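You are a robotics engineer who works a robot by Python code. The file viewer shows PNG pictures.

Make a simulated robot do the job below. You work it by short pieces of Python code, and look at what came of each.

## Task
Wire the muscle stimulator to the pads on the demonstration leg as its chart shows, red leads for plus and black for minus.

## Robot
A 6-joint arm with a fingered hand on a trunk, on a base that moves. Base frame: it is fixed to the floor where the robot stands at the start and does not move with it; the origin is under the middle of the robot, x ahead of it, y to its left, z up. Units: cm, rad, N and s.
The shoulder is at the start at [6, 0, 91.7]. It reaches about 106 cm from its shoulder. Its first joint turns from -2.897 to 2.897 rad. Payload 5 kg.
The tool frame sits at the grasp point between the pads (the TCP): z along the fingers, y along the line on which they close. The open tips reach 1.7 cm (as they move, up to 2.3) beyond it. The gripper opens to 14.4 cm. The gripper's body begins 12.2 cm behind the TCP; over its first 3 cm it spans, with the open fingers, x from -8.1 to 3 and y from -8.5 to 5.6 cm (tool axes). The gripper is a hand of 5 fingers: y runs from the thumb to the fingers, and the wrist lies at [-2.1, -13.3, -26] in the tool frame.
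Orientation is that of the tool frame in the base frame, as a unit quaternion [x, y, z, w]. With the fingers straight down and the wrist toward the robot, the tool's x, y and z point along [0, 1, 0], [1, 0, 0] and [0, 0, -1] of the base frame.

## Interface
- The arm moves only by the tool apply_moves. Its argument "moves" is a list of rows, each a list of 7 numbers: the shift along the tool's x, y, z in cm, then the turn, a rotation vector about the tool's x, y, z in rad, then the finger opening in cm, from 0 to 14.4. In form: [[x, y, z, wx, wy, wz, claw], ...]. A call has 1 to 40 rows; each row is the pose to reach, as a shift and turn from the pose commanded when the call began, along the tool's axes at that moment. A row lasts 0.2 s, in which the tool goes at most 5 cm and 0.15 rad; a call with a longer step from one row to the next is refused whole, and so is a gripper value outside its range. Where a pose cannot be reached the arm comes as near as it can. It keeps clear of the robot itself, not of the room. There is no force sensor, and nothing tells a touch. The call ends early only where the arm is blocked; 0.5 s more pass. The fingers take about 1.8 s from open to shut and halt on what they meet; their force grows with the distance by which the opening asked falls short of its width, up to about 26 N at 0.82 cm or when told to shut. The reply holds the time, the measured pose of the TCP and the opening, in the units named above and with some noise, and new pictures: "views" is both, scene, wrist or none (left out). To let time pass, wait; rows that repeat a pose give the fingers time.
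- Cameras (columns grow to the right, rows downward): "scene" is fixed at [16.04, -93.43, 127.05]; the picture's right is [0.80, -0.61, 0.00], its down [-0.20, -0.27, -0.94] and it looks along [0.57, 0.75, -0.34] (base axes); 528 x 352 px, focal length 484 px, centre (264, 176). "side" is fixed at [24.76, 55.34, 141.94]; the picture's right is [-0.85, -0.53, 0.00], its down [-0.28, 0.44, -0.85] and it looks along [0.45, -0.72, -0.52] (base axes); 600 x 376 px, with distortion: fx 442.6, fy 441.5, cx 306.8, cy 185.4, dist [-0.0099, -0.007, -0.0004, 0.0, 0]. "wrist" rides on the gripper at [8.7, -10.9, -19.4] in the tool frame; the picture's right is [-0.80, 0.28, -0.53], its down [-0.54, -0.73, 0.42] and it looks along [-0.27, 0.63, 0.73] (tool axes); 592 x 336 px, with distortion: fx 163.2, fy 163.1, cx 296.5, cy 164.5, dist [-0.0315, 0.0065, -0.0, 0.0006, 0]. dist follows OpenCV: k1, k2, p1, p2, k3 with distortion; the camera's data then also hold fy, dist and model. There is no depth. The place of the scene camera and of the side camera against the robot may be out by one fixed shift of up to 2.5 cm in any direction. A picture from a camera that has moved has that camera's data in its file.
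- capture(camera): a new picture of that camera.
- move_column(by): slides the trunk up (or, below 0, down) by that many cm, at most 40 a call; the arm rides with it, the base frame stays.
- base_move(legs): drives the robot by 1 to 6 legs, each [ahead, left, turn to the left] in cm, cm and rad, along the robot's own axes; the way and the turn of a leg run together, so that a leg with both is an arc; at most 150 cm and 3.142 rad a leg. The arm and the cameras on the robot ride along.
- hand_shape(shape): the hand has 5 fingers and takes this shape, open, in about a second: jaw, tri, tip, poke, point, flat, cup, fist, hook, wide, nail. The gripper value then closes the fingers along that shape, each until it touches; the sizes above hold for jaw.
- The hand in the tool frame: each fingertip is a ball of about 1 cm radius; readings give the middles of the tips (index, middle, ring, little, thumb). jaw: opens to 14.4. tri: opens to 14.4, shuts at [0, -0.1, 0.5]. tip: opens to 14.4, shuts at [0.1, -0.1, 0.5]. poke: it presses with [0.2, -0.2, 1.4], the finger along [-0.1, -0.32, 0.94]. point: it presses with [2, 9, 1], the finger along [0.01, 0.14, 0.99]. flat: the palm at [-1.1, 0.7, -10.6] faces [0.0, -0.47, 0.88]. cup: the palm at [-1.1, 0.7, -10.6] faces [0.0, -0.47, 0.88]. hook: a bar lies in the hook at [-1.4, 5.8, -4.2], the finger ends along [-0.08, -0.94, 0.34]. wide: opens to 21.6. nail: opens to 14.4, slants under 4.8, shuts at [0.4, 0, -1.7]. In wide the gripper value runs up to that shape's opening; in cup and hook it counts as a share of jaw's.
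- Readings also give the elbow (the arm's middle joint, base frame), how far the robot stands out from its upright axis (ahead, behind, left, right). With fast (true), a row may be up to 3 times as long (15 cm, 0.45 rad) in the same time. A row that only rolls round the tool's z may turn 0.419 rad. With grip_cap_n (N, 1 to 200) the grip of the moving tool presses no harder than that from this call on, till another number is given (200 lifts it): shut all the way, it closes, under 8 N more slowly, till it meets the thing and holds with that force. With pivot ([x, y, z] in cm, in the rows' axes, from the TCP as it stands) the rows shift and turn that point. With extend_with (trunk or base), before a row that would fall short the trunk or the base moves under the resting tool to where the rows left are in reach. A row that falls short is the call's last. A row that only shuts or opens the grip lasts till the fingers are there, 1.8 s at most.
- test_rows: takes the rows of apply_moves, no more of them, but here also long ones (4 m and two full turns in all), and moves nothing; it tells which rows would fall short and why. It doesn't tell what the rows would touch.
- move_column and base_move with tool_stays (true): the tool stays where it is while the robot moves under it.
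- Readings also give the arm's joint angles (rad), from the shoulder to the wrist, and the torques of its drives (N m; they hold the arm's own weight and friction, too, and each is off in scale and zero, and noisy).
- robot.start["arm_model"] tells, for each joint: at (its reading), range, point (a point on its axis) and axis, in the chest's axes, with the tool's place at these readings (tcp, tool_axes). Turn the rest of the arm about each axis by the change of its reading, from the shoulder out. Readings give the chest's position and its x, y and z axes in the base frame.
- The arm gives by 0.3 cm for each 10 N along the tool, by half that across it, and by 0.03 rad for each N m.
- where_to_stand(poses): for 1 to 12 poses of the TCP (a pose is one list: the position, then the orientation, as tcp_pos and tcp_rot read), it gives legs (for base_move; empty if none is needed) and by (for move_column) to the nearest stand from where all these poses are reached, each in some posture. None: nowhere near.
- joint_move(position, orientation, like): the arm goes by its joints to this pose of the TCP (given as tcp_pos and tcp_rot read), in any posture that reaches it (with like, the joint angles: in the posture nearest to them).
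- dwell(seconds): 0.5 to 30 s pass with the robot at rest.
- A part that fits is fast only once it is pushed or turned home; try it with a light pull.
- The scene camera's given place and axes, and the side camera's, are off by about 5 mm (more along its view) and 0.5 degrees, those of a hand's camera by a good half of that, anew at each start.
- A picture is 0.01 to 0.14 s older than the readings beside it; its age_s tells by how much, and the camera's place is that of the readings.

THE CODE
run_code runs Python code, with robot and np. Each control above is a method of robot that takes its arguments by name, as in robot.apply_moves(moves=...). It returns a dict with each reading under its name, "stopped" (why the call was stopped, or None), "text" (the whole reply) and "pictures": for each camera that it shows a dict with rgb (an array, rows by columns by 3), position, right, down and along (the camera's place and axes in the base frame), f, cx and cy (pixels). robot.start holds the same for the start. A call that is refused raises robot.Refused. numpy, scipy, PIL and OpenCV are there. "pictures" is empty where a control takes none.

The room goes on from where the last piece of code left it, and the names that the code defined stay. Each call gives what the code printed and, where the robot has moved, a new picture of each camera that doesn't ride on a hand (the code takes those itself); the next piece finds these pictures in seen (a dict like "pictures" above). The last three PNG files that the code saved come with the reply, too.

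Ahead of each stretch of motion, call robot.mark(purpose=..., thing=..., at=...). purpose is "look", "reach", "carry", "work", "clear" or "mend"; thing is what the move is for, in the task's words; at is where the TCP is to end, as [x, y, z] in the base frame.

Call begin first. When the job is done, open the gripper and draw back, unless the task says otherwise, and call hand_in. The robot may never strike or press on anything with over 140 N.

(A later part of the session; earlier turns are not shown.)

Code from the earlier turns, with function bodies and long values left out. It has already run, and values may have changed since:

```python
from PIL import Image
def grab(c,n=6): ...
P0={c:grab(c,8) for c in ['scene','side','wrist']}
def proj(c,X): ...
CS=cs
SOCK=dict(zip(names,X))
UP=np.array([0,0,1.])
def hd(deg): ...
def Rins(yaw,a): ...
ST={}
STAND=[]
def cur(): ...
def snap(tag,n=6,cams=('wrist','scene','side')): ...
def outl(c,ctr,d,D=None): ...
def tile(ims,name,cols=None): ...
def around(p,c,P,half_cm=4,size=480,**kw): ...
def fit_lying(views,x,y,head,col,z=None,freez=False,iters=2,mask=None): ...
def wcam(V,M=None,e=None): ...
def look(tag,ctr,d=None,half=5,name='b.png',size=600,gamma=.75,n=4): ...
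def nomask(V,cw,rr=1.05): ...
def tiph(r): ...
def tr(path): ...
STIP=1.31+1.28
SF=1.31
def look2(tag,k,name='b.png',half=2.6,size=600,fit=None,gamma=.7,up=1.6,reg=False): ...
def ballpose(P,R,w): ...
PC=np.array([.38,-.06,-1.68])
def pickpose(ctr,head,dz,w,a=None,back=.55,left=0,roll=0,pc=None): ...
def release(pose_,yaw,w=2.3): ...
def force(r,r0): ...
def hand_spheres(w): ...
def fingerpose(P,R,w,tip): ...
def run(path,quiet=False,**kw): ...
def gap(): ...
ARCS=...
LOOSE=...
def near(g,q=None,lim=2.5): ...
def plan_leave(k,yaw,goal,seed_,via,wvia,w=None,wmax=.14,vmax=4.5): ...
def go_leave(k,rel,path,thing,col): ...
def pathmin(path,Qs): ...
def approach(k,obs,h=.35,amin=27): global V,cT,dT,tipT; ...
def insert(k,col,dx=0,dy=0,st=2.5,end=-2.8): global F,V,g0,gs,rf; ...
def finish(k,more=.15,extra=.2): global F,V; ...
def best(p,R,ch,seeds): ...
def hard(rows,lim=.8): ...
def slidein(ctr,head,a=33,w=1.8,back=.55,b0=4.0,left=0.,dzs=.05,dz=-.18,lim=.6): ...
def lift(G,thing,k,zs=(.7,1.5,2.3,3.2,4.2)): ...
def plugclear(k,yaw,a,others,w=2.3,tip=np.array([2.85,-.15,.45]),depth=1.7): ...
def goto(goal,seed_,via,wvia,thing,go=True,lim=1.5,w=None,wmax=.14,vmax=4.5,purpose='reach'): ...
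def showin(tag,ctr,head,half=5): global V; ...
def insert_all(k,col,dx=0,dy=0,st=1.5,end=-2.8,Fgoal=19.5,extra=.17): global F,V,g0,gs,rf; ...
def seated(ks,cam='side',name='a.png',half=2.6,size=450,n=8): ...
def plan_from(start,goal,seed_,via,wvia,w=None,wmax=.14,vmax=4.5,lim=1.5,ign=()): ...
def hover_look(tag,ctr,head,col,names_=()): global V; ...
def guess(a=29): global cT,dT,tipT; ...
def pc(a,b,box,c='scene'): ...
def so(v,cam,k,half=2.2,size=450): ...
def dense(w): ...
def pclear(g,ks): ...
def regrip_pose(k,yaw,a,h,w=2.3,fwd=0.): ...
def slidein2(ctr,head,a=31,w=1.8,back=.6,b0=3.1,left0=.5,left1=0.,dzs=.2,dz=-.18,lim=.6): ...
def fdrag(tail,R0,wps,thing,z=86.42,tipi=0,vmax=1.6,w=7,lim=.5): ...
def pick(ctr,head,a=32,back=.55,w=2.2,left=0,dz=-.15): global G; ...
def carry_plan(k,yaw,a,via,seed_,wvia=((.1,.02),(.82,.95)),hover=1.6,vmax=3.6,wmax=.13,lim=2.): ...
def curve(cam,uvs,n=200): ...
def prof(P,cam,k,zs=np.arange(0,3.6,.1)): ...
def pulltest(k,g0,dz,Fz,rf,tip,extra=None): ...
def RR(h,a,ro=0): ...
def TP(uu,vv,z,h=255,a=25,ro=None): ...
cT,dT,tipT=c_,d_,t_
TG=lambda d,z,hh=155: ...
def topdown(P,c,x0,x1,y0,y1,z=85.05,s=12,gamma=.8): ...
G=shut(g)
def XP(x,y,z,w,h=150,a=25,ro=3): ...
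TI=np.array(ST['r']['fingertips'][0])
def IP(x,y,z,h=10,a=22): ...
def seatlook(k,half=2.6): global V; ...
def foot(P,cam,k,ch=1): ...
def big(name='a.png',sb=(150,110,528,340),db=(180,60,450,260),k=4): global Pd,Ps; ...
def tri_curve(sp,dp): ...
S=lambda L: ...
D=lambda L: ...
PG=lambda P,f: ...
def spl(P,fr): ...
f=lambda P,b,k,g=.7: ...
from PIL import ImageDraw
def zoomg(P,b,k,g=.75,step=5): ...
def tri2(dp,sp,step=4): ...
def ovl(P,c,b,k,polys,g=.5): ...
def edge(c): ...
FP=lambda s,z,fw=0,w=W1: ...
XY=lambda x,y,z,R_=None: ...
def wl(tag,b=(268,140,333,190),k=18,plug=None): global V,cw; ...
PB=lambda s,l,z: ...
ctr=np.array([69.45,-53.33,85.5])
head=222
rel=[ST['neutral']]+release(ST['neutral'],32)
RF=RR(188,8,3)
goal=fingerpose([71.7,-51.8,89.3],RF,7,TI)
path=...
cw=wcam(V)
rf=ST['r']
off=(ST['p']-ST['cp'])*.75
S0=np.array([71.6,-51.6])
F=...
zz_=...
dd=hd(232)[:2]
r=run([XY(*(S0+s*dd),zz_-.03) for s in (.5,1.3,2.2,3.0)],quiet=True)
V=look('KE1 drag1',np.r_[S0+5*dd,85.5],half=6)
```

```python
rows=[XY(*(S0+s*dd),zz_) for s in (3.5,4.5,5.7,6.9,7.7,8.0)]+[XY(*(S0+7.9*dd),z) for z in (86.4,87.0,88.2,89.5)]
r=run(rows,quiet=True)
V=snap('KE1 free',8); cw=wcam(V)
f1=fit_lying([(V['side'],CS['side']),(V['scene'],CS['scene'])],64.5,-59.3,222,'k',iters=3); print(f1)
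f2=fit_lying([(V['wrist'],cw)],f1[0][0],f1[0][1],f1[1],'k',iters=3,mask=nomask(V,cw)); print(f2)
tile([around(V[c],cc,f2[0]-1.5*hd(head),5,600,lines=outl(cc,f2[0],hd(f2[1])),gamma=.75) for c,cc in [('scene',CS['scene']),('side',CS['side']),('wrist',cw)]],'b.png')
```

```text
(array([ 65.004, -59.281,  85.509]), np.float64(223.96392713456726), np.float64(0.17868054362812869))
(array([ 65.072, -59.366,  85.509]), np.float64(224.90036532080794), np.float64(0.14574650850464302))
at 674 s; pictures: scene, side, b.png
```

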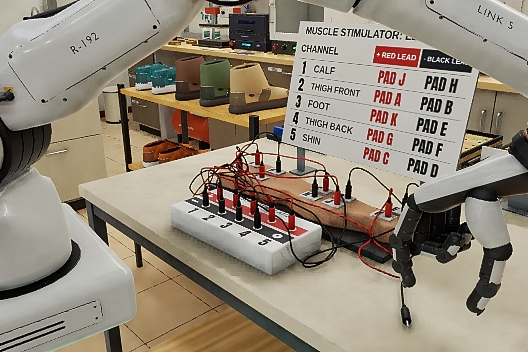

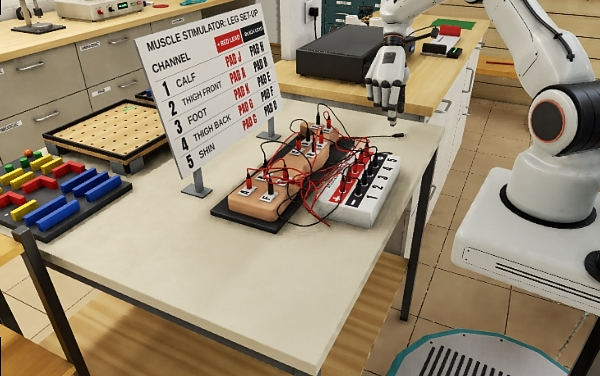

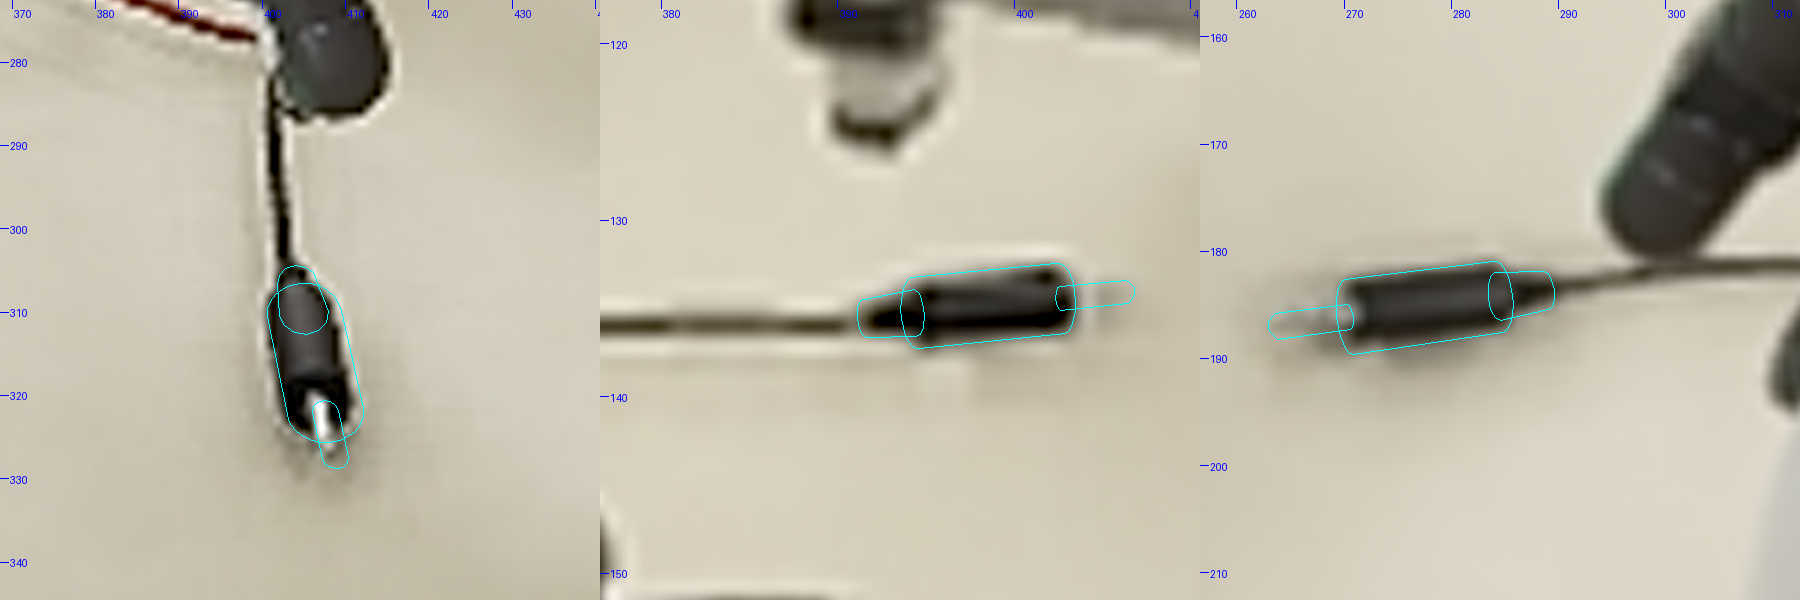

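```python
ctr=np.array([65.07,-59.33,85.5]); head=224; LOOSE['KE1']=(ctr,head)
goal=pickpose(ctr,head,2.4,2.2,a=31)
p0_=cur()[0]+cur()[1]@PC; p1_=goal[0]+goal[1]@PC; print(p0_,p1_)
r=goto(goal,[.45,1.0,0,1.14,-2.5,-2.2,1.35],[(.5,tuple((p0_+p1_)/2+[0,0,.3]))],(),'free plug of the black lead from pad D',w=[(.1,6.3),(.8,2.2)],lim=1.0,wmax=.12,vmax=2.5)
if r: hover_look('KE1 hover2',ctr,head,'k')
```

```text
[ 66.98  -62.022  91.831] [ 65.466 -58.948  88.709]
rows 9 margin [2.16 1.03 1.06 0.36 0.58 1.61] q6 [-2.04 -2.28] qend [ 0.45  1.03  0.    1.1  -2.5  -2.28  1.39]
  near: {'table': (2.43, 0, 2), 'arcK': (2.7, 14, 8), 'KE1': (1.59, 0, 2)}
every row is in reach
t 676.5 tcp [65.38, -59.49, 87.29] err [ 0.34 -0.21  0.22] open 2.24 q [0.45, 1.03, 0.0, 1.08, -2.5, -2.3, 1.4] tau2 -37.0 tips [0.43, 2.01, -1.65] [0.36, -2.36, -1.78]
wrist fit (array([ 65.355, -58.901,  85.509]), np.float64(220.64338803762044), np.float64(0.2520229618732192))
at 676 s; pictures: scene, side, b.png
```

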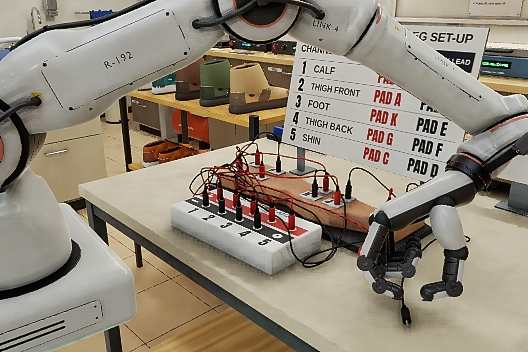

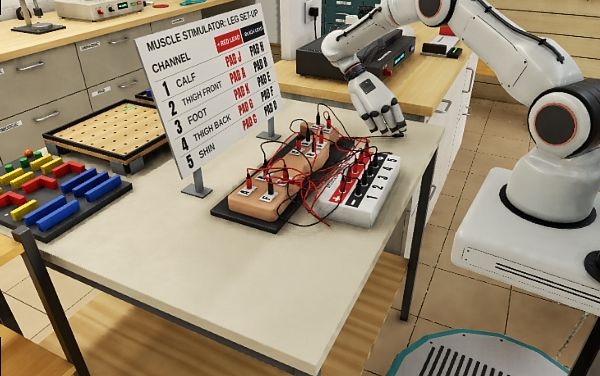

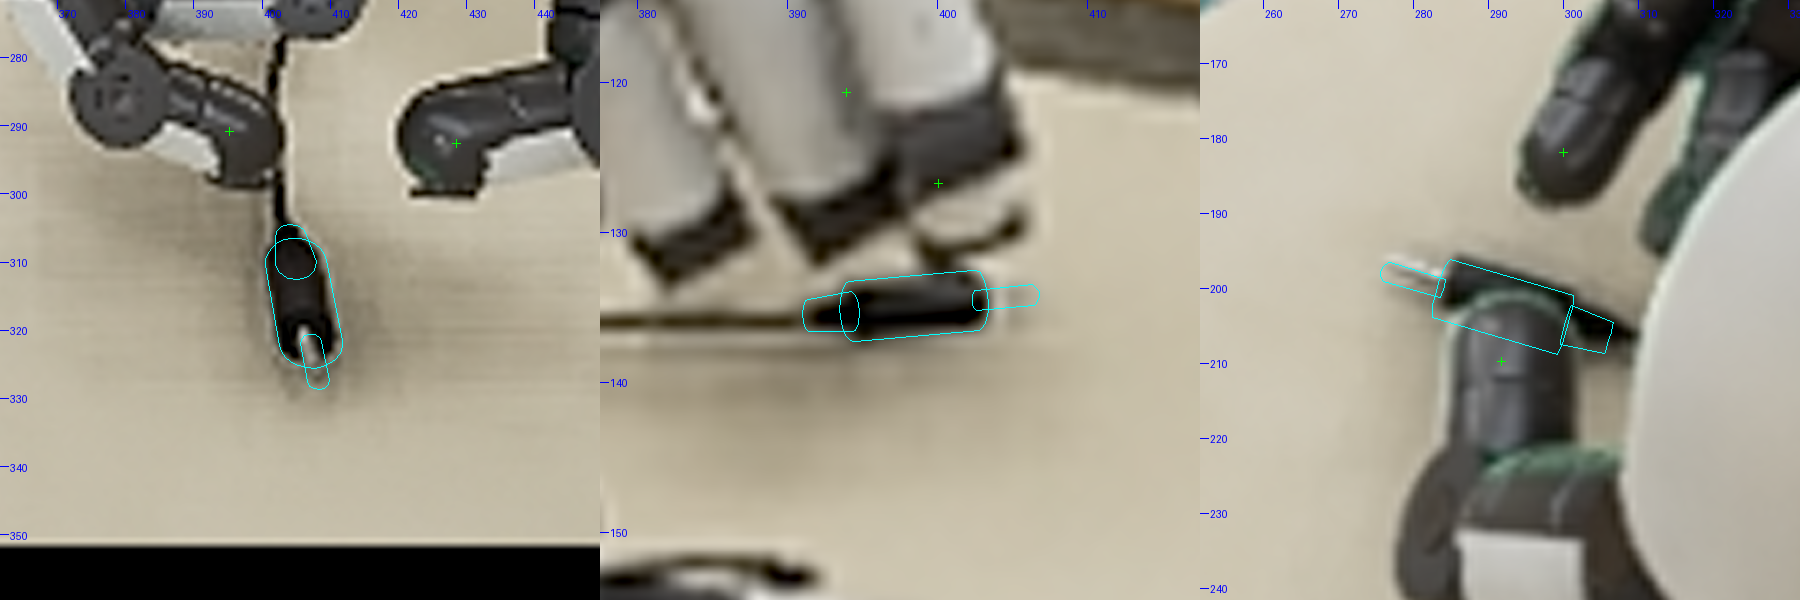

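```python
ctr=np.array([64.9,-59.08,85.5]); head=224
ok=pick(ctr,head,a=31,back=.62,dz=-.22); print(ok,gap())
if ok: lift(G,'black plug of pad D to channel 5 minus','B5')
showin('KE1 up',ST['p']+ST['R']@np.array([.58,-.15,-.82]),head)
```

```text
down [86.246 86.24 ] F [-0.   0.1  0.3]
shut [86.314 86.366] F [ 0.1 -0.5 -0.5] gap 2.63 [ 0.53  1.1  -1.59] [ 0.3  -1.53 -1.79] 0.4
True 2.63
t 681.3 tcp [65.18, -59.21, 88.87] err [ 0.44 -0.33  0.22] open 0.27 q [0.45, 1.0, 0.0, 1.11, -2.48, -2.31, 1.41] tau2 -36.7 tips [0.45, 1.03, -1.52] [0.3, -1.53, -1.79]
gap 2.56
at 681 s; pictures: scene, side, b.png
```

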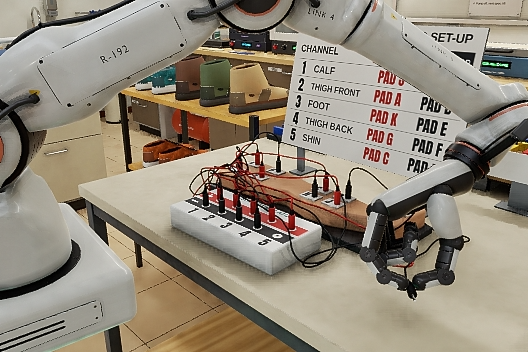

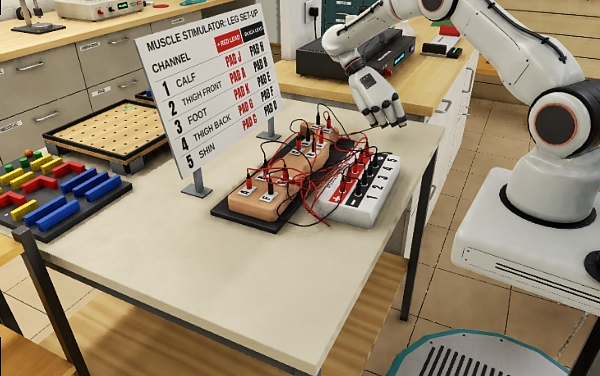

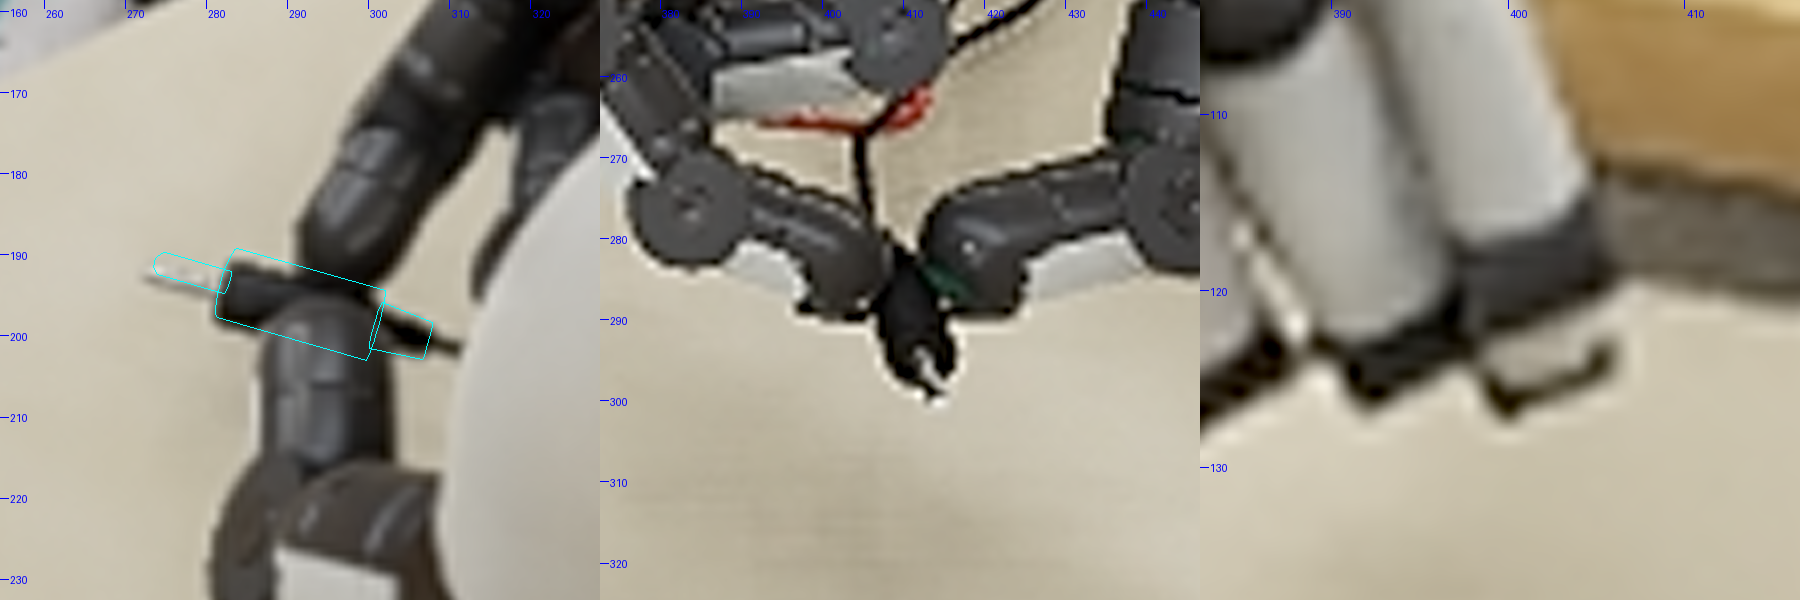

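```python
LOOSE.pop('KE1',None); guess(24); cT=np.array([.66,-.2,-.74]); tipT=cT+STIP*dT
for yaw in (30,35,40,45):
    print(yaw,{k:round(v_,2) for k,v_ in plugclear('B5',yaw,25,['B4','R4','R5','B3']).items()})
sav=dict(ARCS)
for k_ in ('R3','R4','R5','B1','R2','B3','B4'): ARCS.pop(k_)
sB5=[.8,.5,0,2.11,-1.7,-1.9,-.3]
path=carry_plan('B5',37,25,[(.22,(65,-56,96)),(.5,(63.5,-48,100)),(.78,(61,-38.5,98.5))],sB5,wvia=((.12,.03),(.8,.95)),wmax=.13,lim=1.3,hover=1.9)
ARCS.update(sav)
if path:
    PP=np.array([p_+R_@cT for p_,R_,_ in path]); print(np.c_[PP,[R_@dT for _,R_,_ in path]].round(1))
```

```text
30 {'B4': np.float64(1.52), 'R4': np.float64(4.23), 'R5': np.float64(2.72), 'B3': np.float64(5.34)}
35 {'B4': np.float64(1.72), 'R4': np.float64(4.43), 'R5': np.float64(2.55), 'B3': np.float64(5.76)}
40 {'B4': np.float64(1.93), 'R4': np.float64(4.63), 'R5': np.float64(2.37), 'B3': np.float64(6.11)}
45 {'B4': np.float64(2.14), 'R4': np.float64(4.83), 'R5': np.float64(2.19), 'B3': np.float64(6.4)}
rows 16 margin [2.03 1.12 0.39 0.39 0.58 1.63] q6 [-2.29 -1.85] qend [ 0.84  0.47  0.    2.17 -1.67 -1.85 -0.31]
  near: {'plugR5': (2.83, 6, 15), 'plugB4': (2.76, 0, 15)}
at depth {'stim': (0.6, 0), 'plugR5': (2.3, 6), 'plugB4': (1.6, 0)}
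every row is in reach
[[ 64.7 -58.5  91.   -0.7  -0.7   0.1]
 [ 64.7 -57.4  93.2  -0.7  -0.7  -0. ]
 [ 64.7 -56.5  94.5  -0.7  -0.7  -0.2]
 [ 64.6 -55.4  95.4  -0.7  -0.7  -0.3]
 [ 64.5 -54.1  96.1  -0.6  -0.7  -0.4]
 [ 64.3 -52.6  96.8  -0.6  -0.6  -0.5]
 [ 64.1 -51.1  97.5  -0.5  -0.6  -0.6]
 [ 63.9 -49.5  98.2  -0.5  -0.5  -0.7]
 [ 63.6 -47.8  98.7  -0.4  -0.5  -0.8]
 [ 63.3 -45.9  98.7  -0.3  -0.4  -0.9]
 [ 62.9 -43.9  98.5  -0.3  -0.3  -0.9]
 [ 62.4 -41.8  98.2  -0.2  -0.2  -1. ]
 [ 62.  -39.7  97.9  -0.1  -0.2  -1. ]
 [ 61.5 -37.7  96.8  -0.   -0.1  -1. ]
 [ 61.2 -36.4  94.8  -0.   -0.   -1. ]
 [ 61.1 -36.   94.   -0.   -0.   -1. ]]
at 681 s; pictures: scene, side
```

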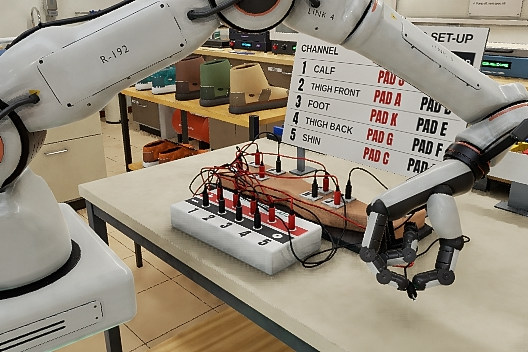

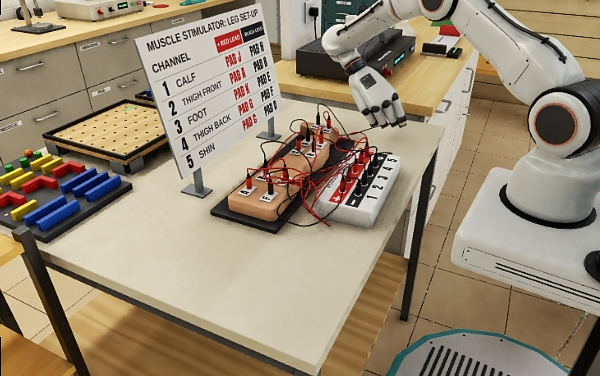

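```python
r=run(path,grip_cap_n=15); print(gap())
V=look2('B5 hover','B5',fit=(cT,dT),up=2.0,half=3.2,reg=True)
zoomg(V['scene'],(230,150,500,300),6).save('a.png')
```

```text
t 685.0 tcp [61.58, -35.45, 94.43] err [-0.11 -0.22  0.14] open 0.19 q [0.84, 0.47, 0.0, 2.16, -1.67, -1.86, -0.3] tau2 -22.6 tips [0.45, 1.03, -1.52] [0.39, -1.47, -1.77]
2.5
e [ 0.155 -0.054 -0.026 -0.    -0.001  0.   ] {'B5': [-0.1, 0.1]}
tip - socket by last fit [ 0.054 -0.281  2.016]
at 685 s; pictures: scene, side, b.png, a.png
```

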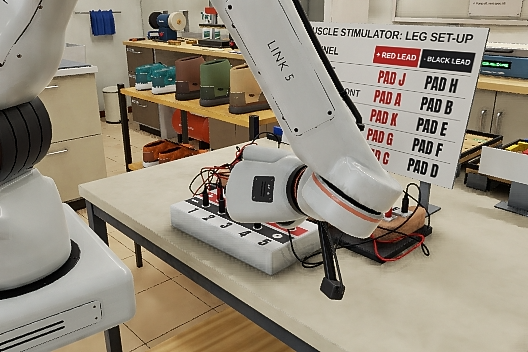

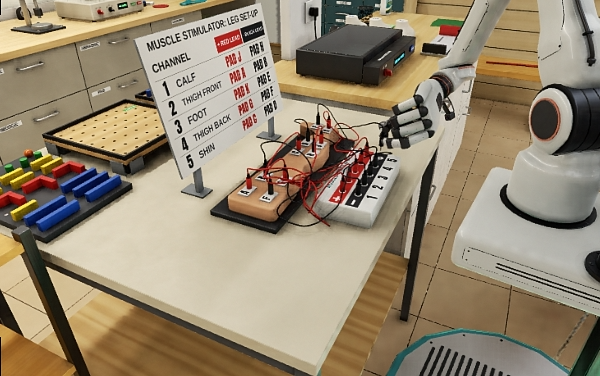

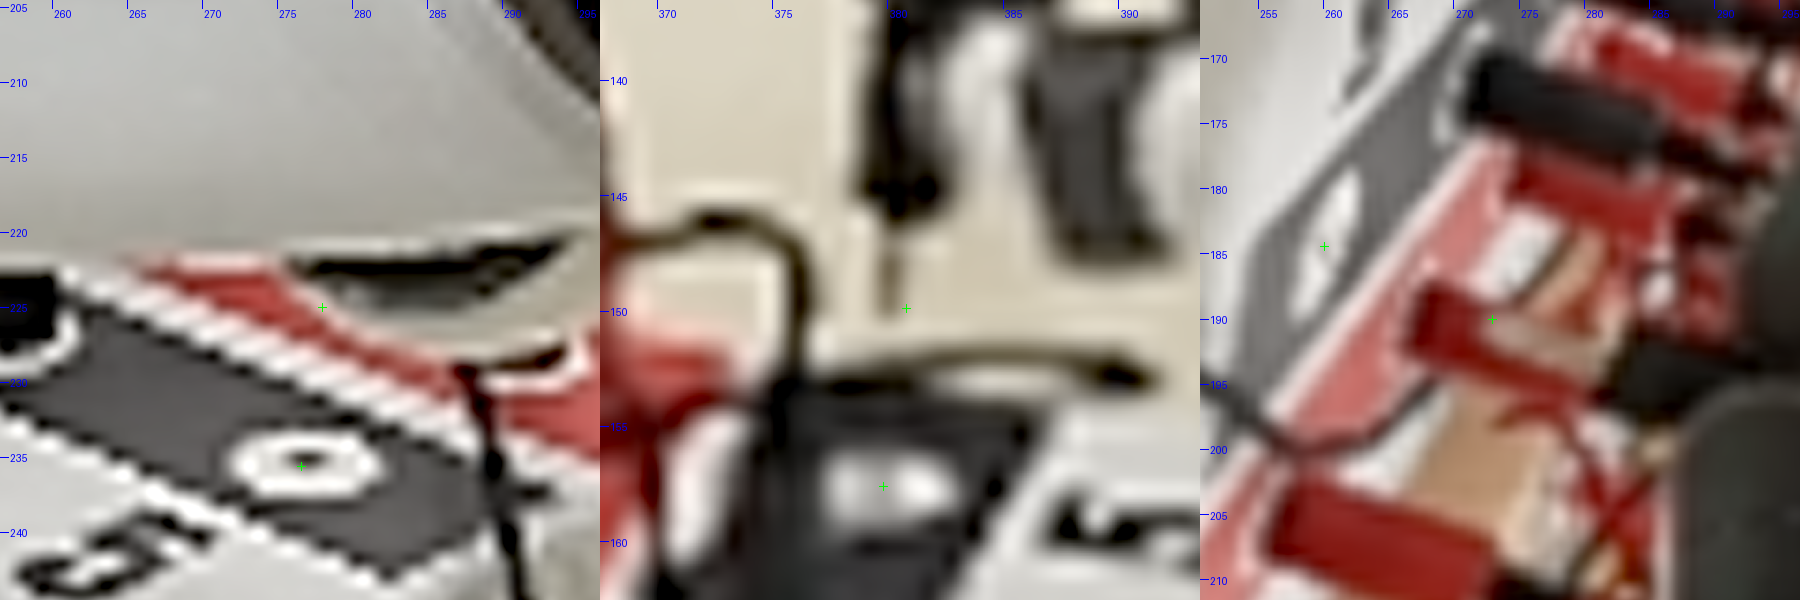

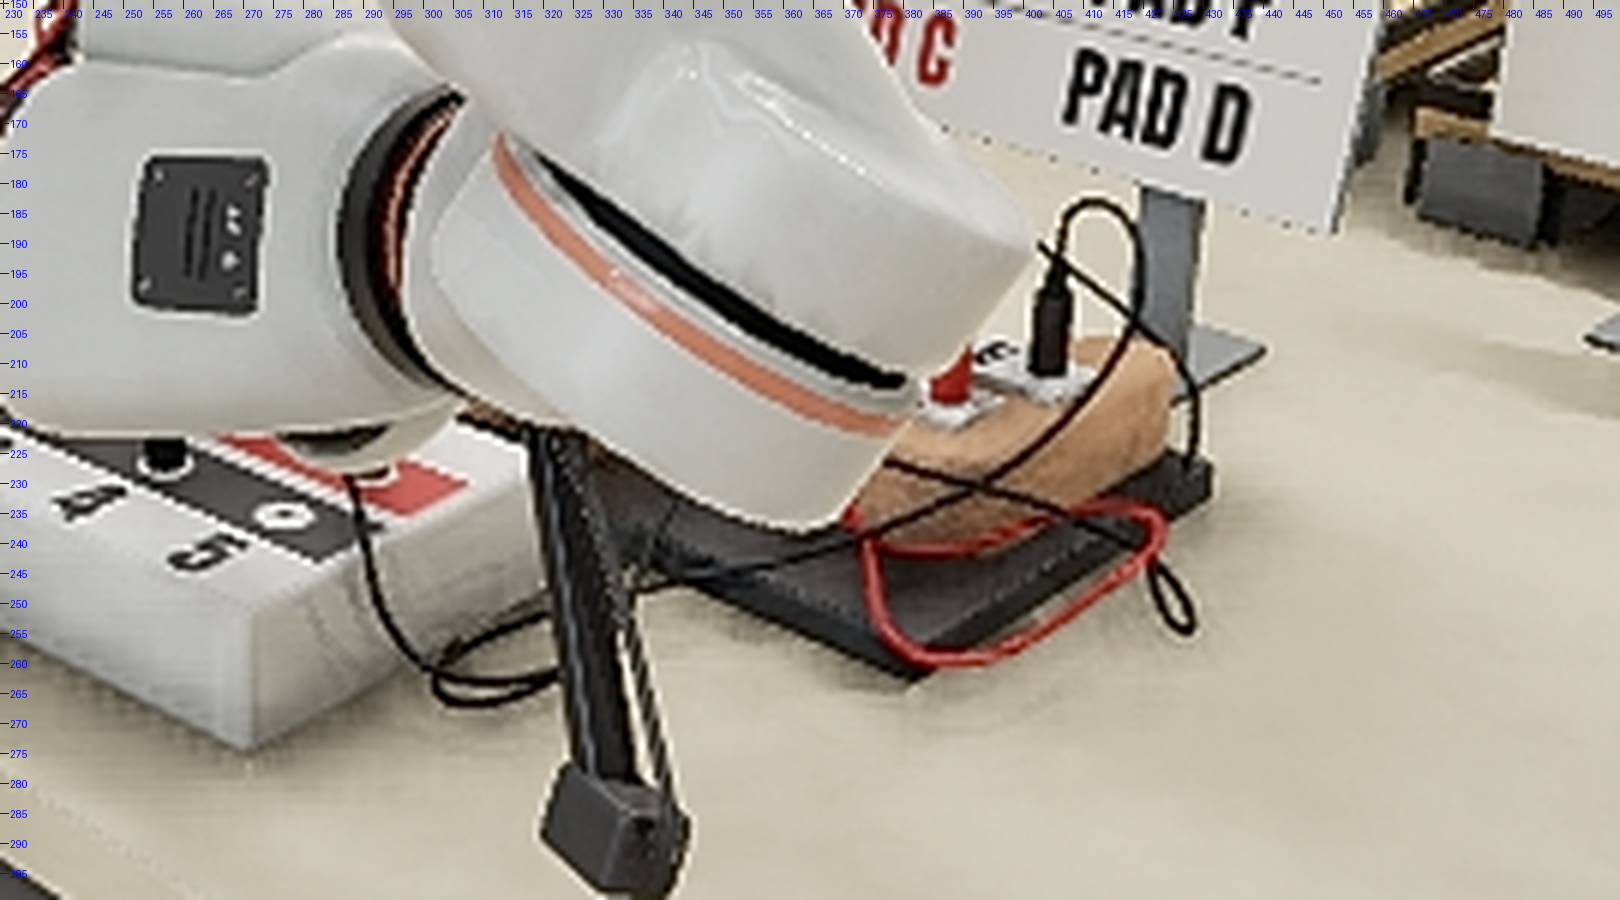

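```python
obs=[('wrist',STIP,(272.0,190.3),.5),('wrist',SF,(281.8,193.8),.7),('side',STIP,(380.4,150.3),.7),('side',SF,(380.8,145.4),.9)]
approach('B5',obs,h=.38,amin=22)
```

```text
centre [ 0.666 -0.223 -0.572] a 22.1 side -0.6 tip tool [ 3.066 -0.249  0.4  ] res [-0.  -0.1  0.7  0.2 -1.  -0.4  0.1 -0.3 -0.1  0.1] 
  world tip [ 61.153 -36.272  91.455] dir [-0.033 -0.04  -0.999]
hand lean 22.1, roll 0.7
{'stim': (0.8, 0), 'plugR5': (2.4, 6), 'plugB4': (1.6, 0), 'arcB1': (0.1, 6), 'arcB4': (2.4, 0)}
t 686.3 tcp [61.52, -35.36, 92.97] err [ 0.06 -0.29  0.2 ] open 0.23 q [0.85, 0.54, 0.0, 2.15, -1.66, -1.87, -0.37] tau2 -23.5 tips [0.45, 1.03, -1.52] [0.39, -1.47, -1.77]
tip - socket by last fit [ 0.009 -0.038  0.468]
at 686 s; pictures: scene, side, b.png
```

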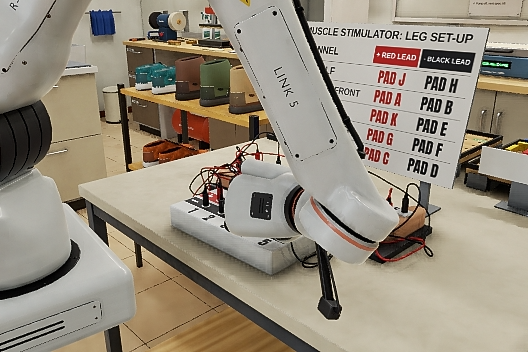

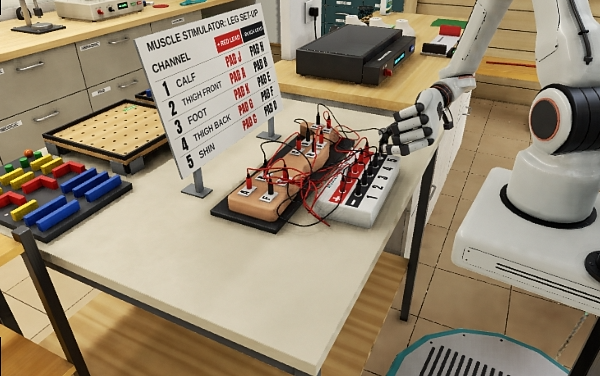

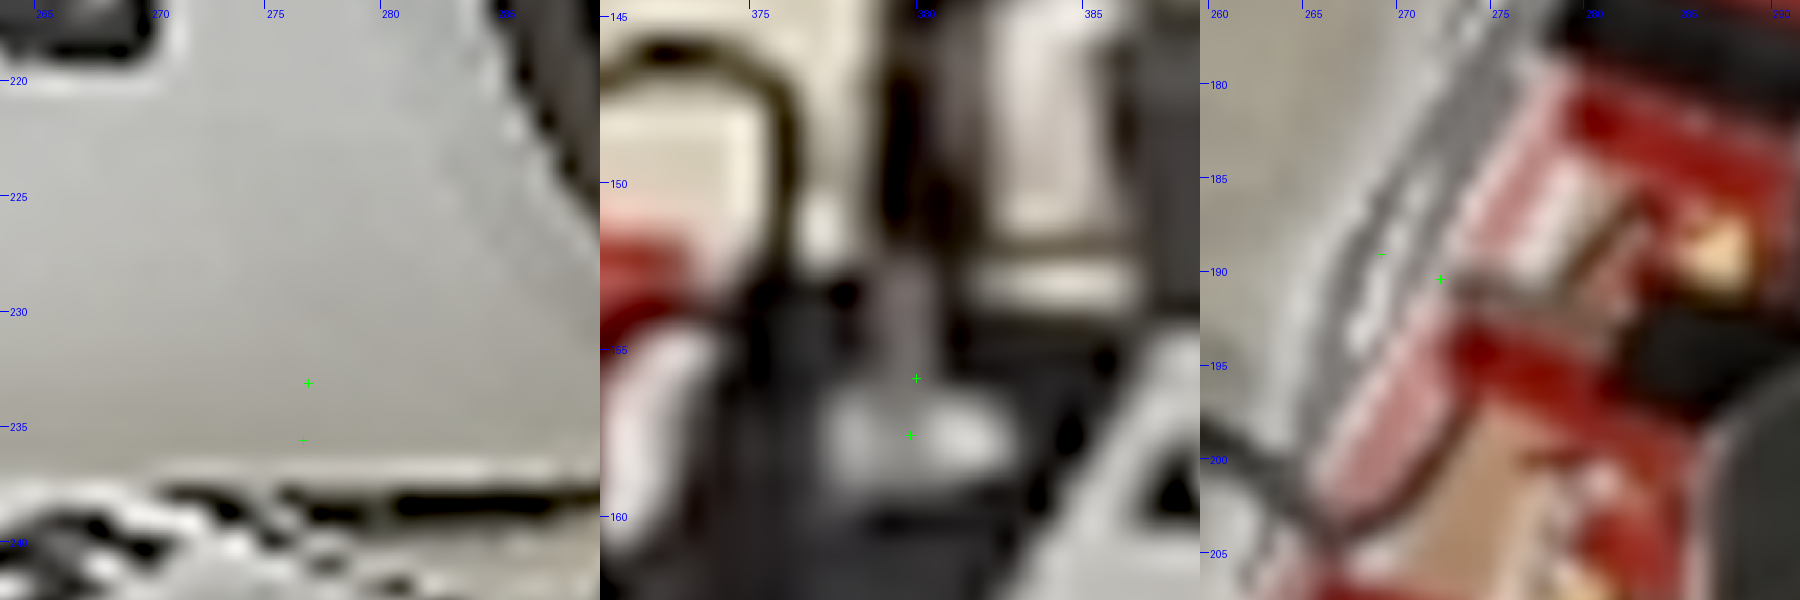

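```python
ok=insert_all2('B5','black',cap1=18,dx=-.02,dy=0,st=1,end=-2.45,Fgoal=18); print(ok,ST['r']['fingertips'][0],ST['r']['fingertips'][4])
```

```text
lean of plug 0.4 deg
first F [0.5 1.2 3.6] [ 0.03 -0.01 -0.45]
dz -2.45 F [ 1.4  0.9 17.9] tip-sock [ 0.1  -0.   -1.57] tiph-sock [1.55 2.  ] gap 2.59
pull F [ 2.8  0.5 -3.9] tip-sock [ 0.13  0.   -1.46] gap 2.40
True [0.46, 1.02, -1.51] [0.21, -1.38, -1.79]
at 689 s; pictures: scene, side, b.png
```

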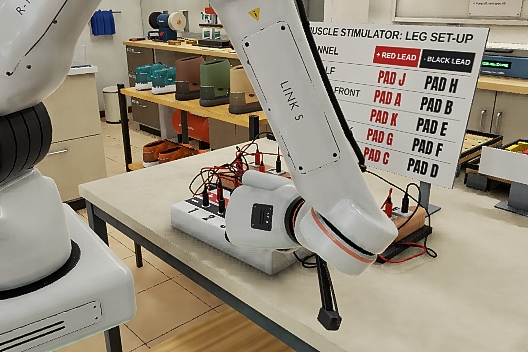

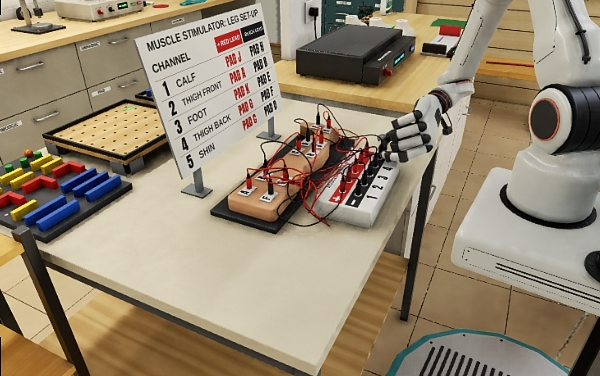

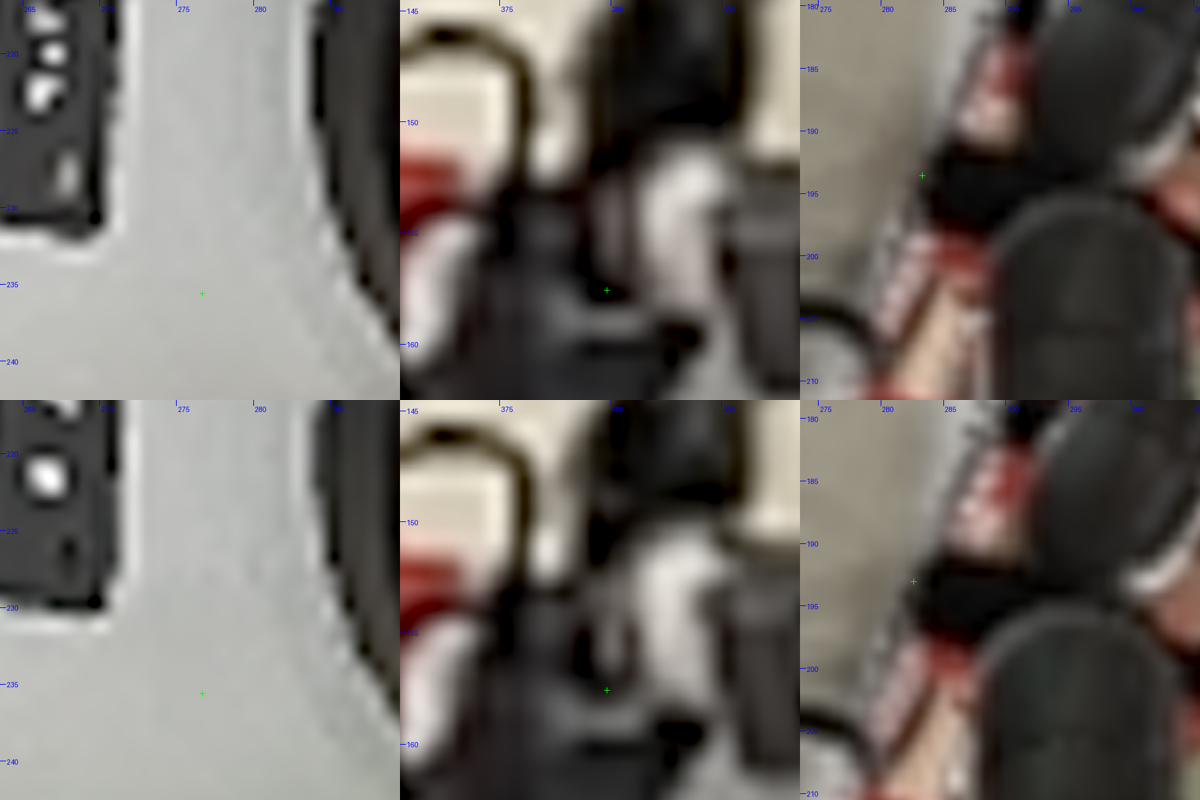

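```python
STAND.append('B5')
ARCS['B5']=[(61,-36,93),(62,-36.5,95),(68,-41,93),(78,-50,88)]
rel=[ST['neutral']]+release(ST['neutral'],37)
Rg=Rins(28,38); goal=ballpose([58,-41,115],Rg,12)
S_,rr_=hand_spheres(12); Pw=S_@Rg.T+goal[0]
print('scene',proj(CS['scene'],Pw)[[0,6,26,27]].round(0),'side',proj(CS['side'],Pw)[[0,6,26,27]].round(0))
path=plan_from(rel[-1],goal,[.9,.1,0,2.2,-1.6,-1.9,0],[(.2,(57,-39,97)),(.5,(56.8,-40,104))],((.15,.03),(.85,.97)),wmax=.13,ign=('plugB5','arcB1'),w=[(.3,2.3),(.95,12)])
print(tr(rel+path),len(path))
```

```text
scene [[243.  89.]
 [337.  96.]
 [351. -76.]
 [314.  76.]] side [[406.  66.]
 [399.  48.]
 [490. -36.]
 [490.  22.]]
rows 9 margin [1.89 1.46 0.33 1.17 0.63 2.48] q6 [-1.86 -2.23] qend [ 0.91 -0.01  0.    2.05 -1.51 -2.23  0.52]
  near: {'stim': (3.32, 0, 0), 'plugB5': (2.68, 6, 0), 'arcB1': (3.43, 6, 0), 'arcB5': (2.88, 6, 0)}
every row is in reach
True 9
at 689 s; pictures: scene, side
```

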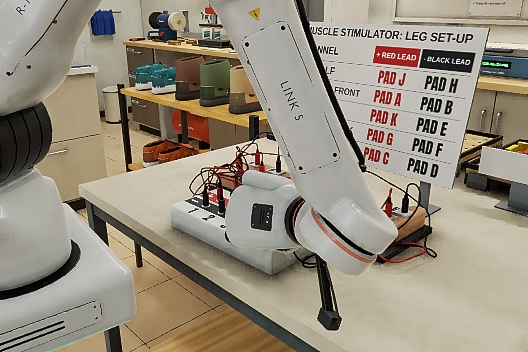

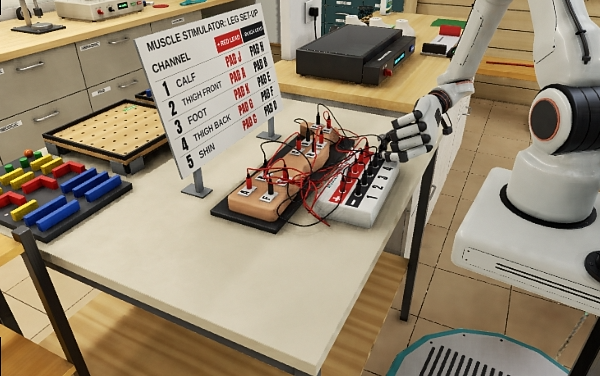

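```python
robot.mark(purpose='clear',thing='black plug in channel 5 minus',at=goal[0].tolist())
r=run(rel,quiet=True); print(gap())
if gap()>3.3:
    r=run(path)
    Ps=grab('scene',24); Pd=grab('side',24)
    zoomg(Ps,(165,125,450,285),6,.8,10).save('a.png'); zoomg(Pd,(200,95,410,240),8,.8,10).save('b.png')
```

```text
4.48
t 694.1 tcp [59.39, -40.38, 114.33] err [ 0.04 -0.16  0.06] open 9.91 q [0.91, -0.01, 0.0, 2.04, -1.51, -2.24, 0.52] tau2 -16.7 tips [0.03, 5.66, 0.68] [0.17, -5.73, 0.4]
at 694 s; pictures: scene, side, a.png, b.png
```

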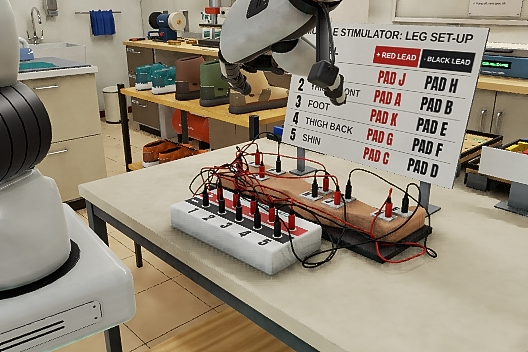

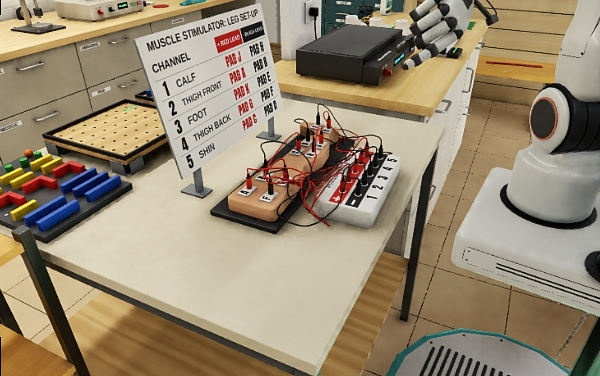

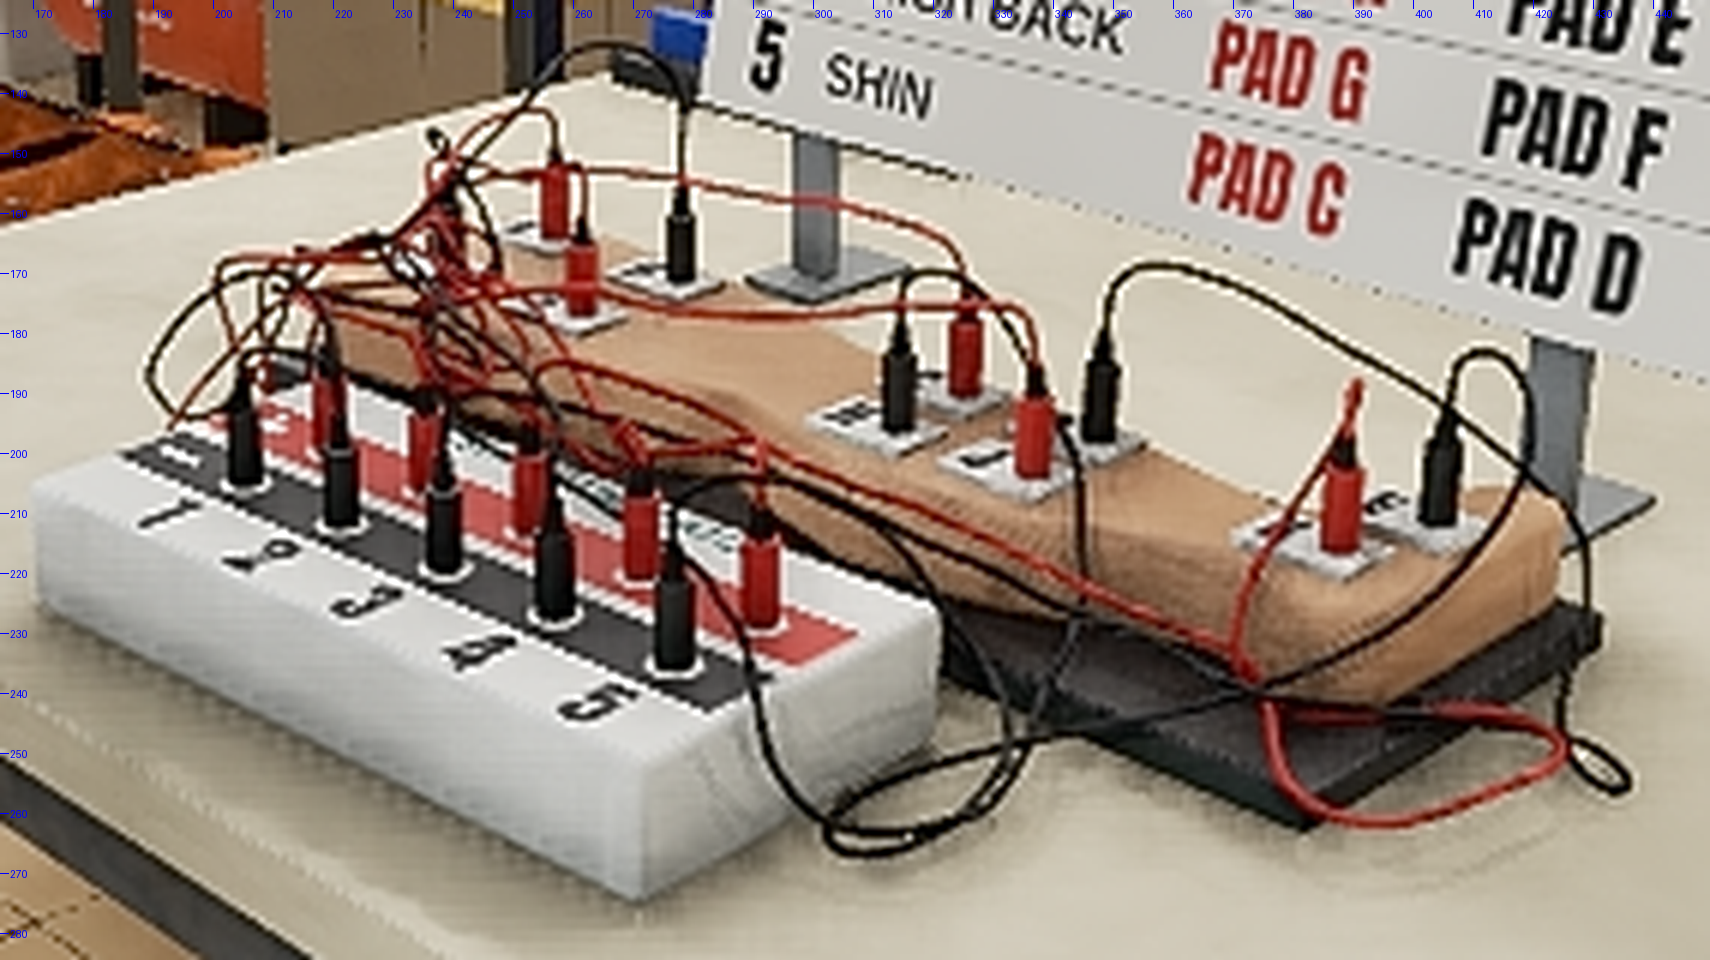

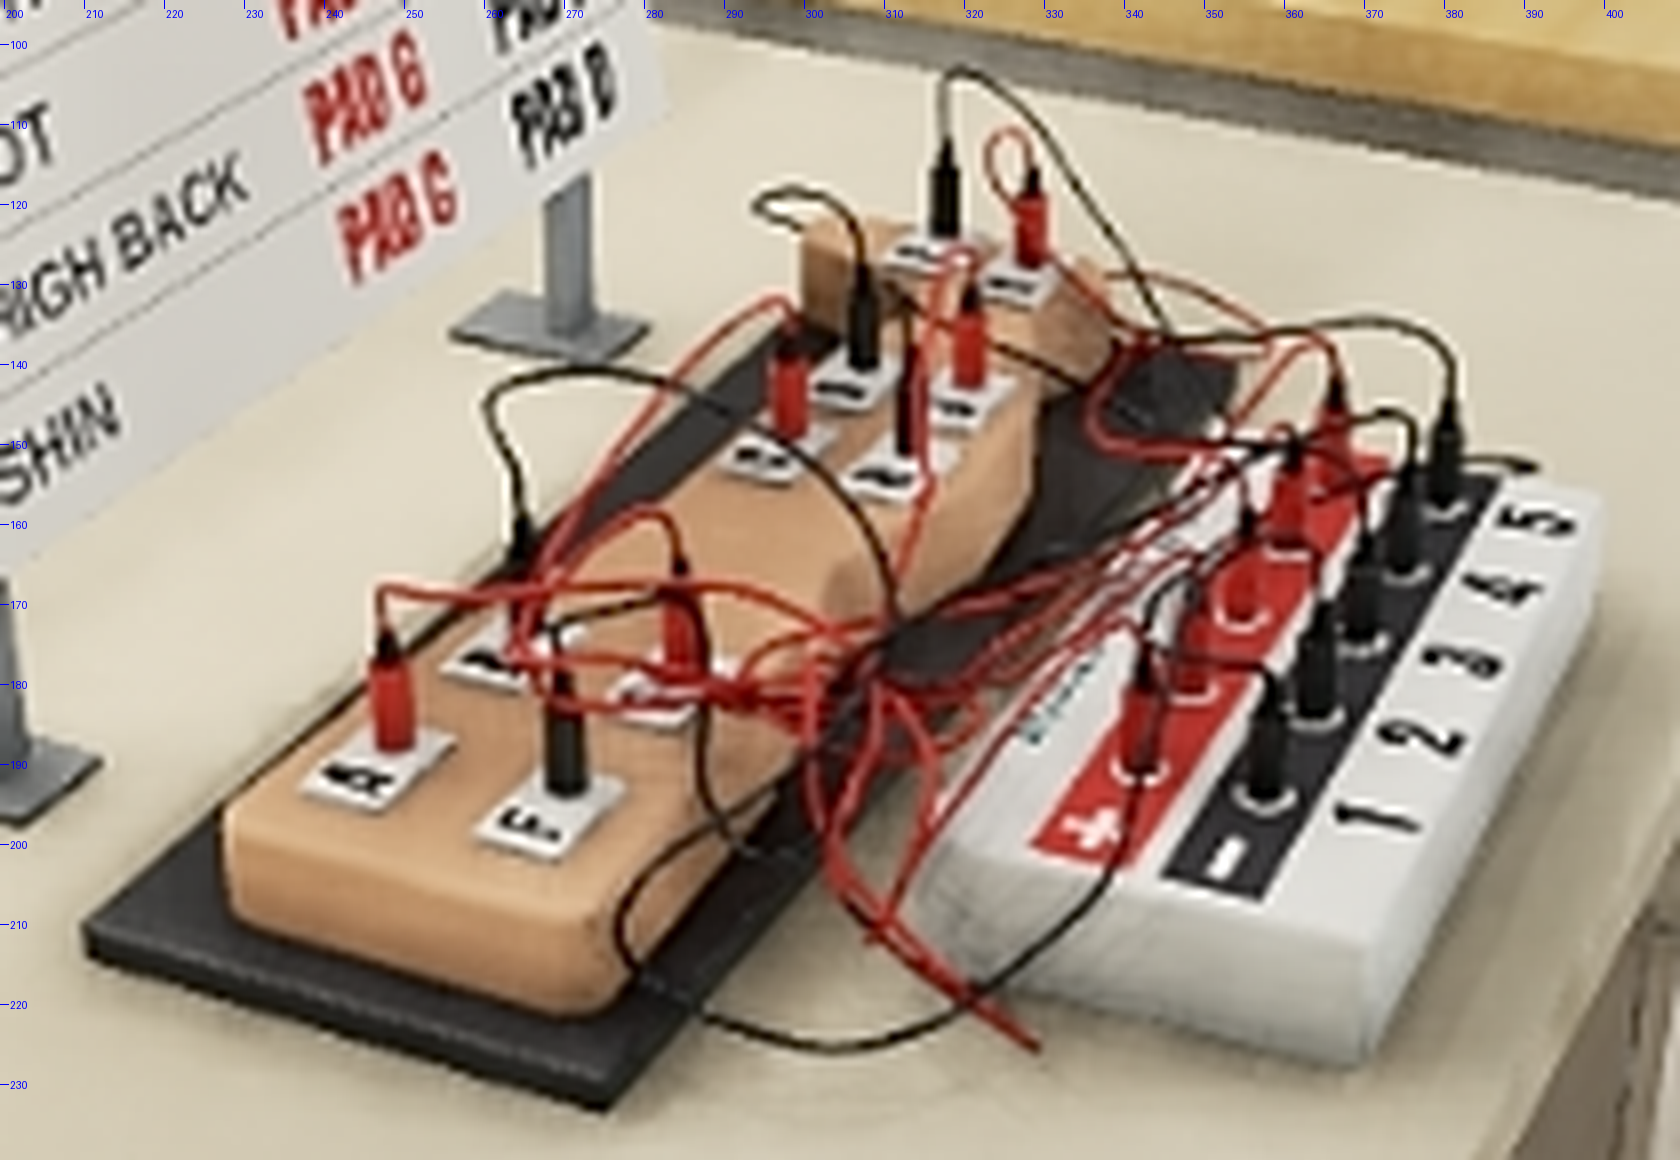

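```python
def row(P,c,ks): return [around(P,c,SOCK[k]+[0,0,1.5],2.4,340,lines=outl(c,SOCK[k]+[0,0,SF],-UP)[:1],gamma=.8,grid=5) for k in ks]
def lab(ims,ks):
    for im,k in zip(ims,ks): ImageDraw.Draw(im).text((im.width-30,im.height-16),k,fill=(0,200,0))
    return ims
k1=['B1','B2','B3','B4','B5','R1','R2','R3','R4','R5']; k2=['A','F','B','G','C','H','D','J','E','K']
tile(lab(row(Ps,CS['scene'],k1+k2),k1+k2),'a.png',cols=5)
tile(lab(row(Pd,CS['side'],k1+k2),k1+k2),'b.png',cols=5)
a=np.abs(P0['scene']['img']/P0['scene']['img'].mean()-Ps['img']/Ps['img'].mean()).mean(2); b=np.abs(P0['side']['img']/P0['side']['img'].mean()-Pd['img']/Pd['img'].mean()).mean(2)
A_img=Image.fromarray(np.clip(a*400,0,255).astype(np.uint8)).resize((792,528)).convert('RGB'); B_img=Image.fromarray(np.clip(b*400,0,255).astype(np.uint8)).resize((842,528)).convert('RGB')
im=Image.new('RGB',(792+842,528)); im.paste(A_img,(0,0)); im.paste(B_img,(792,0)); im.save('c.png')
```

```text
at 694 s; pictures: a.png, b.png, c.png
```

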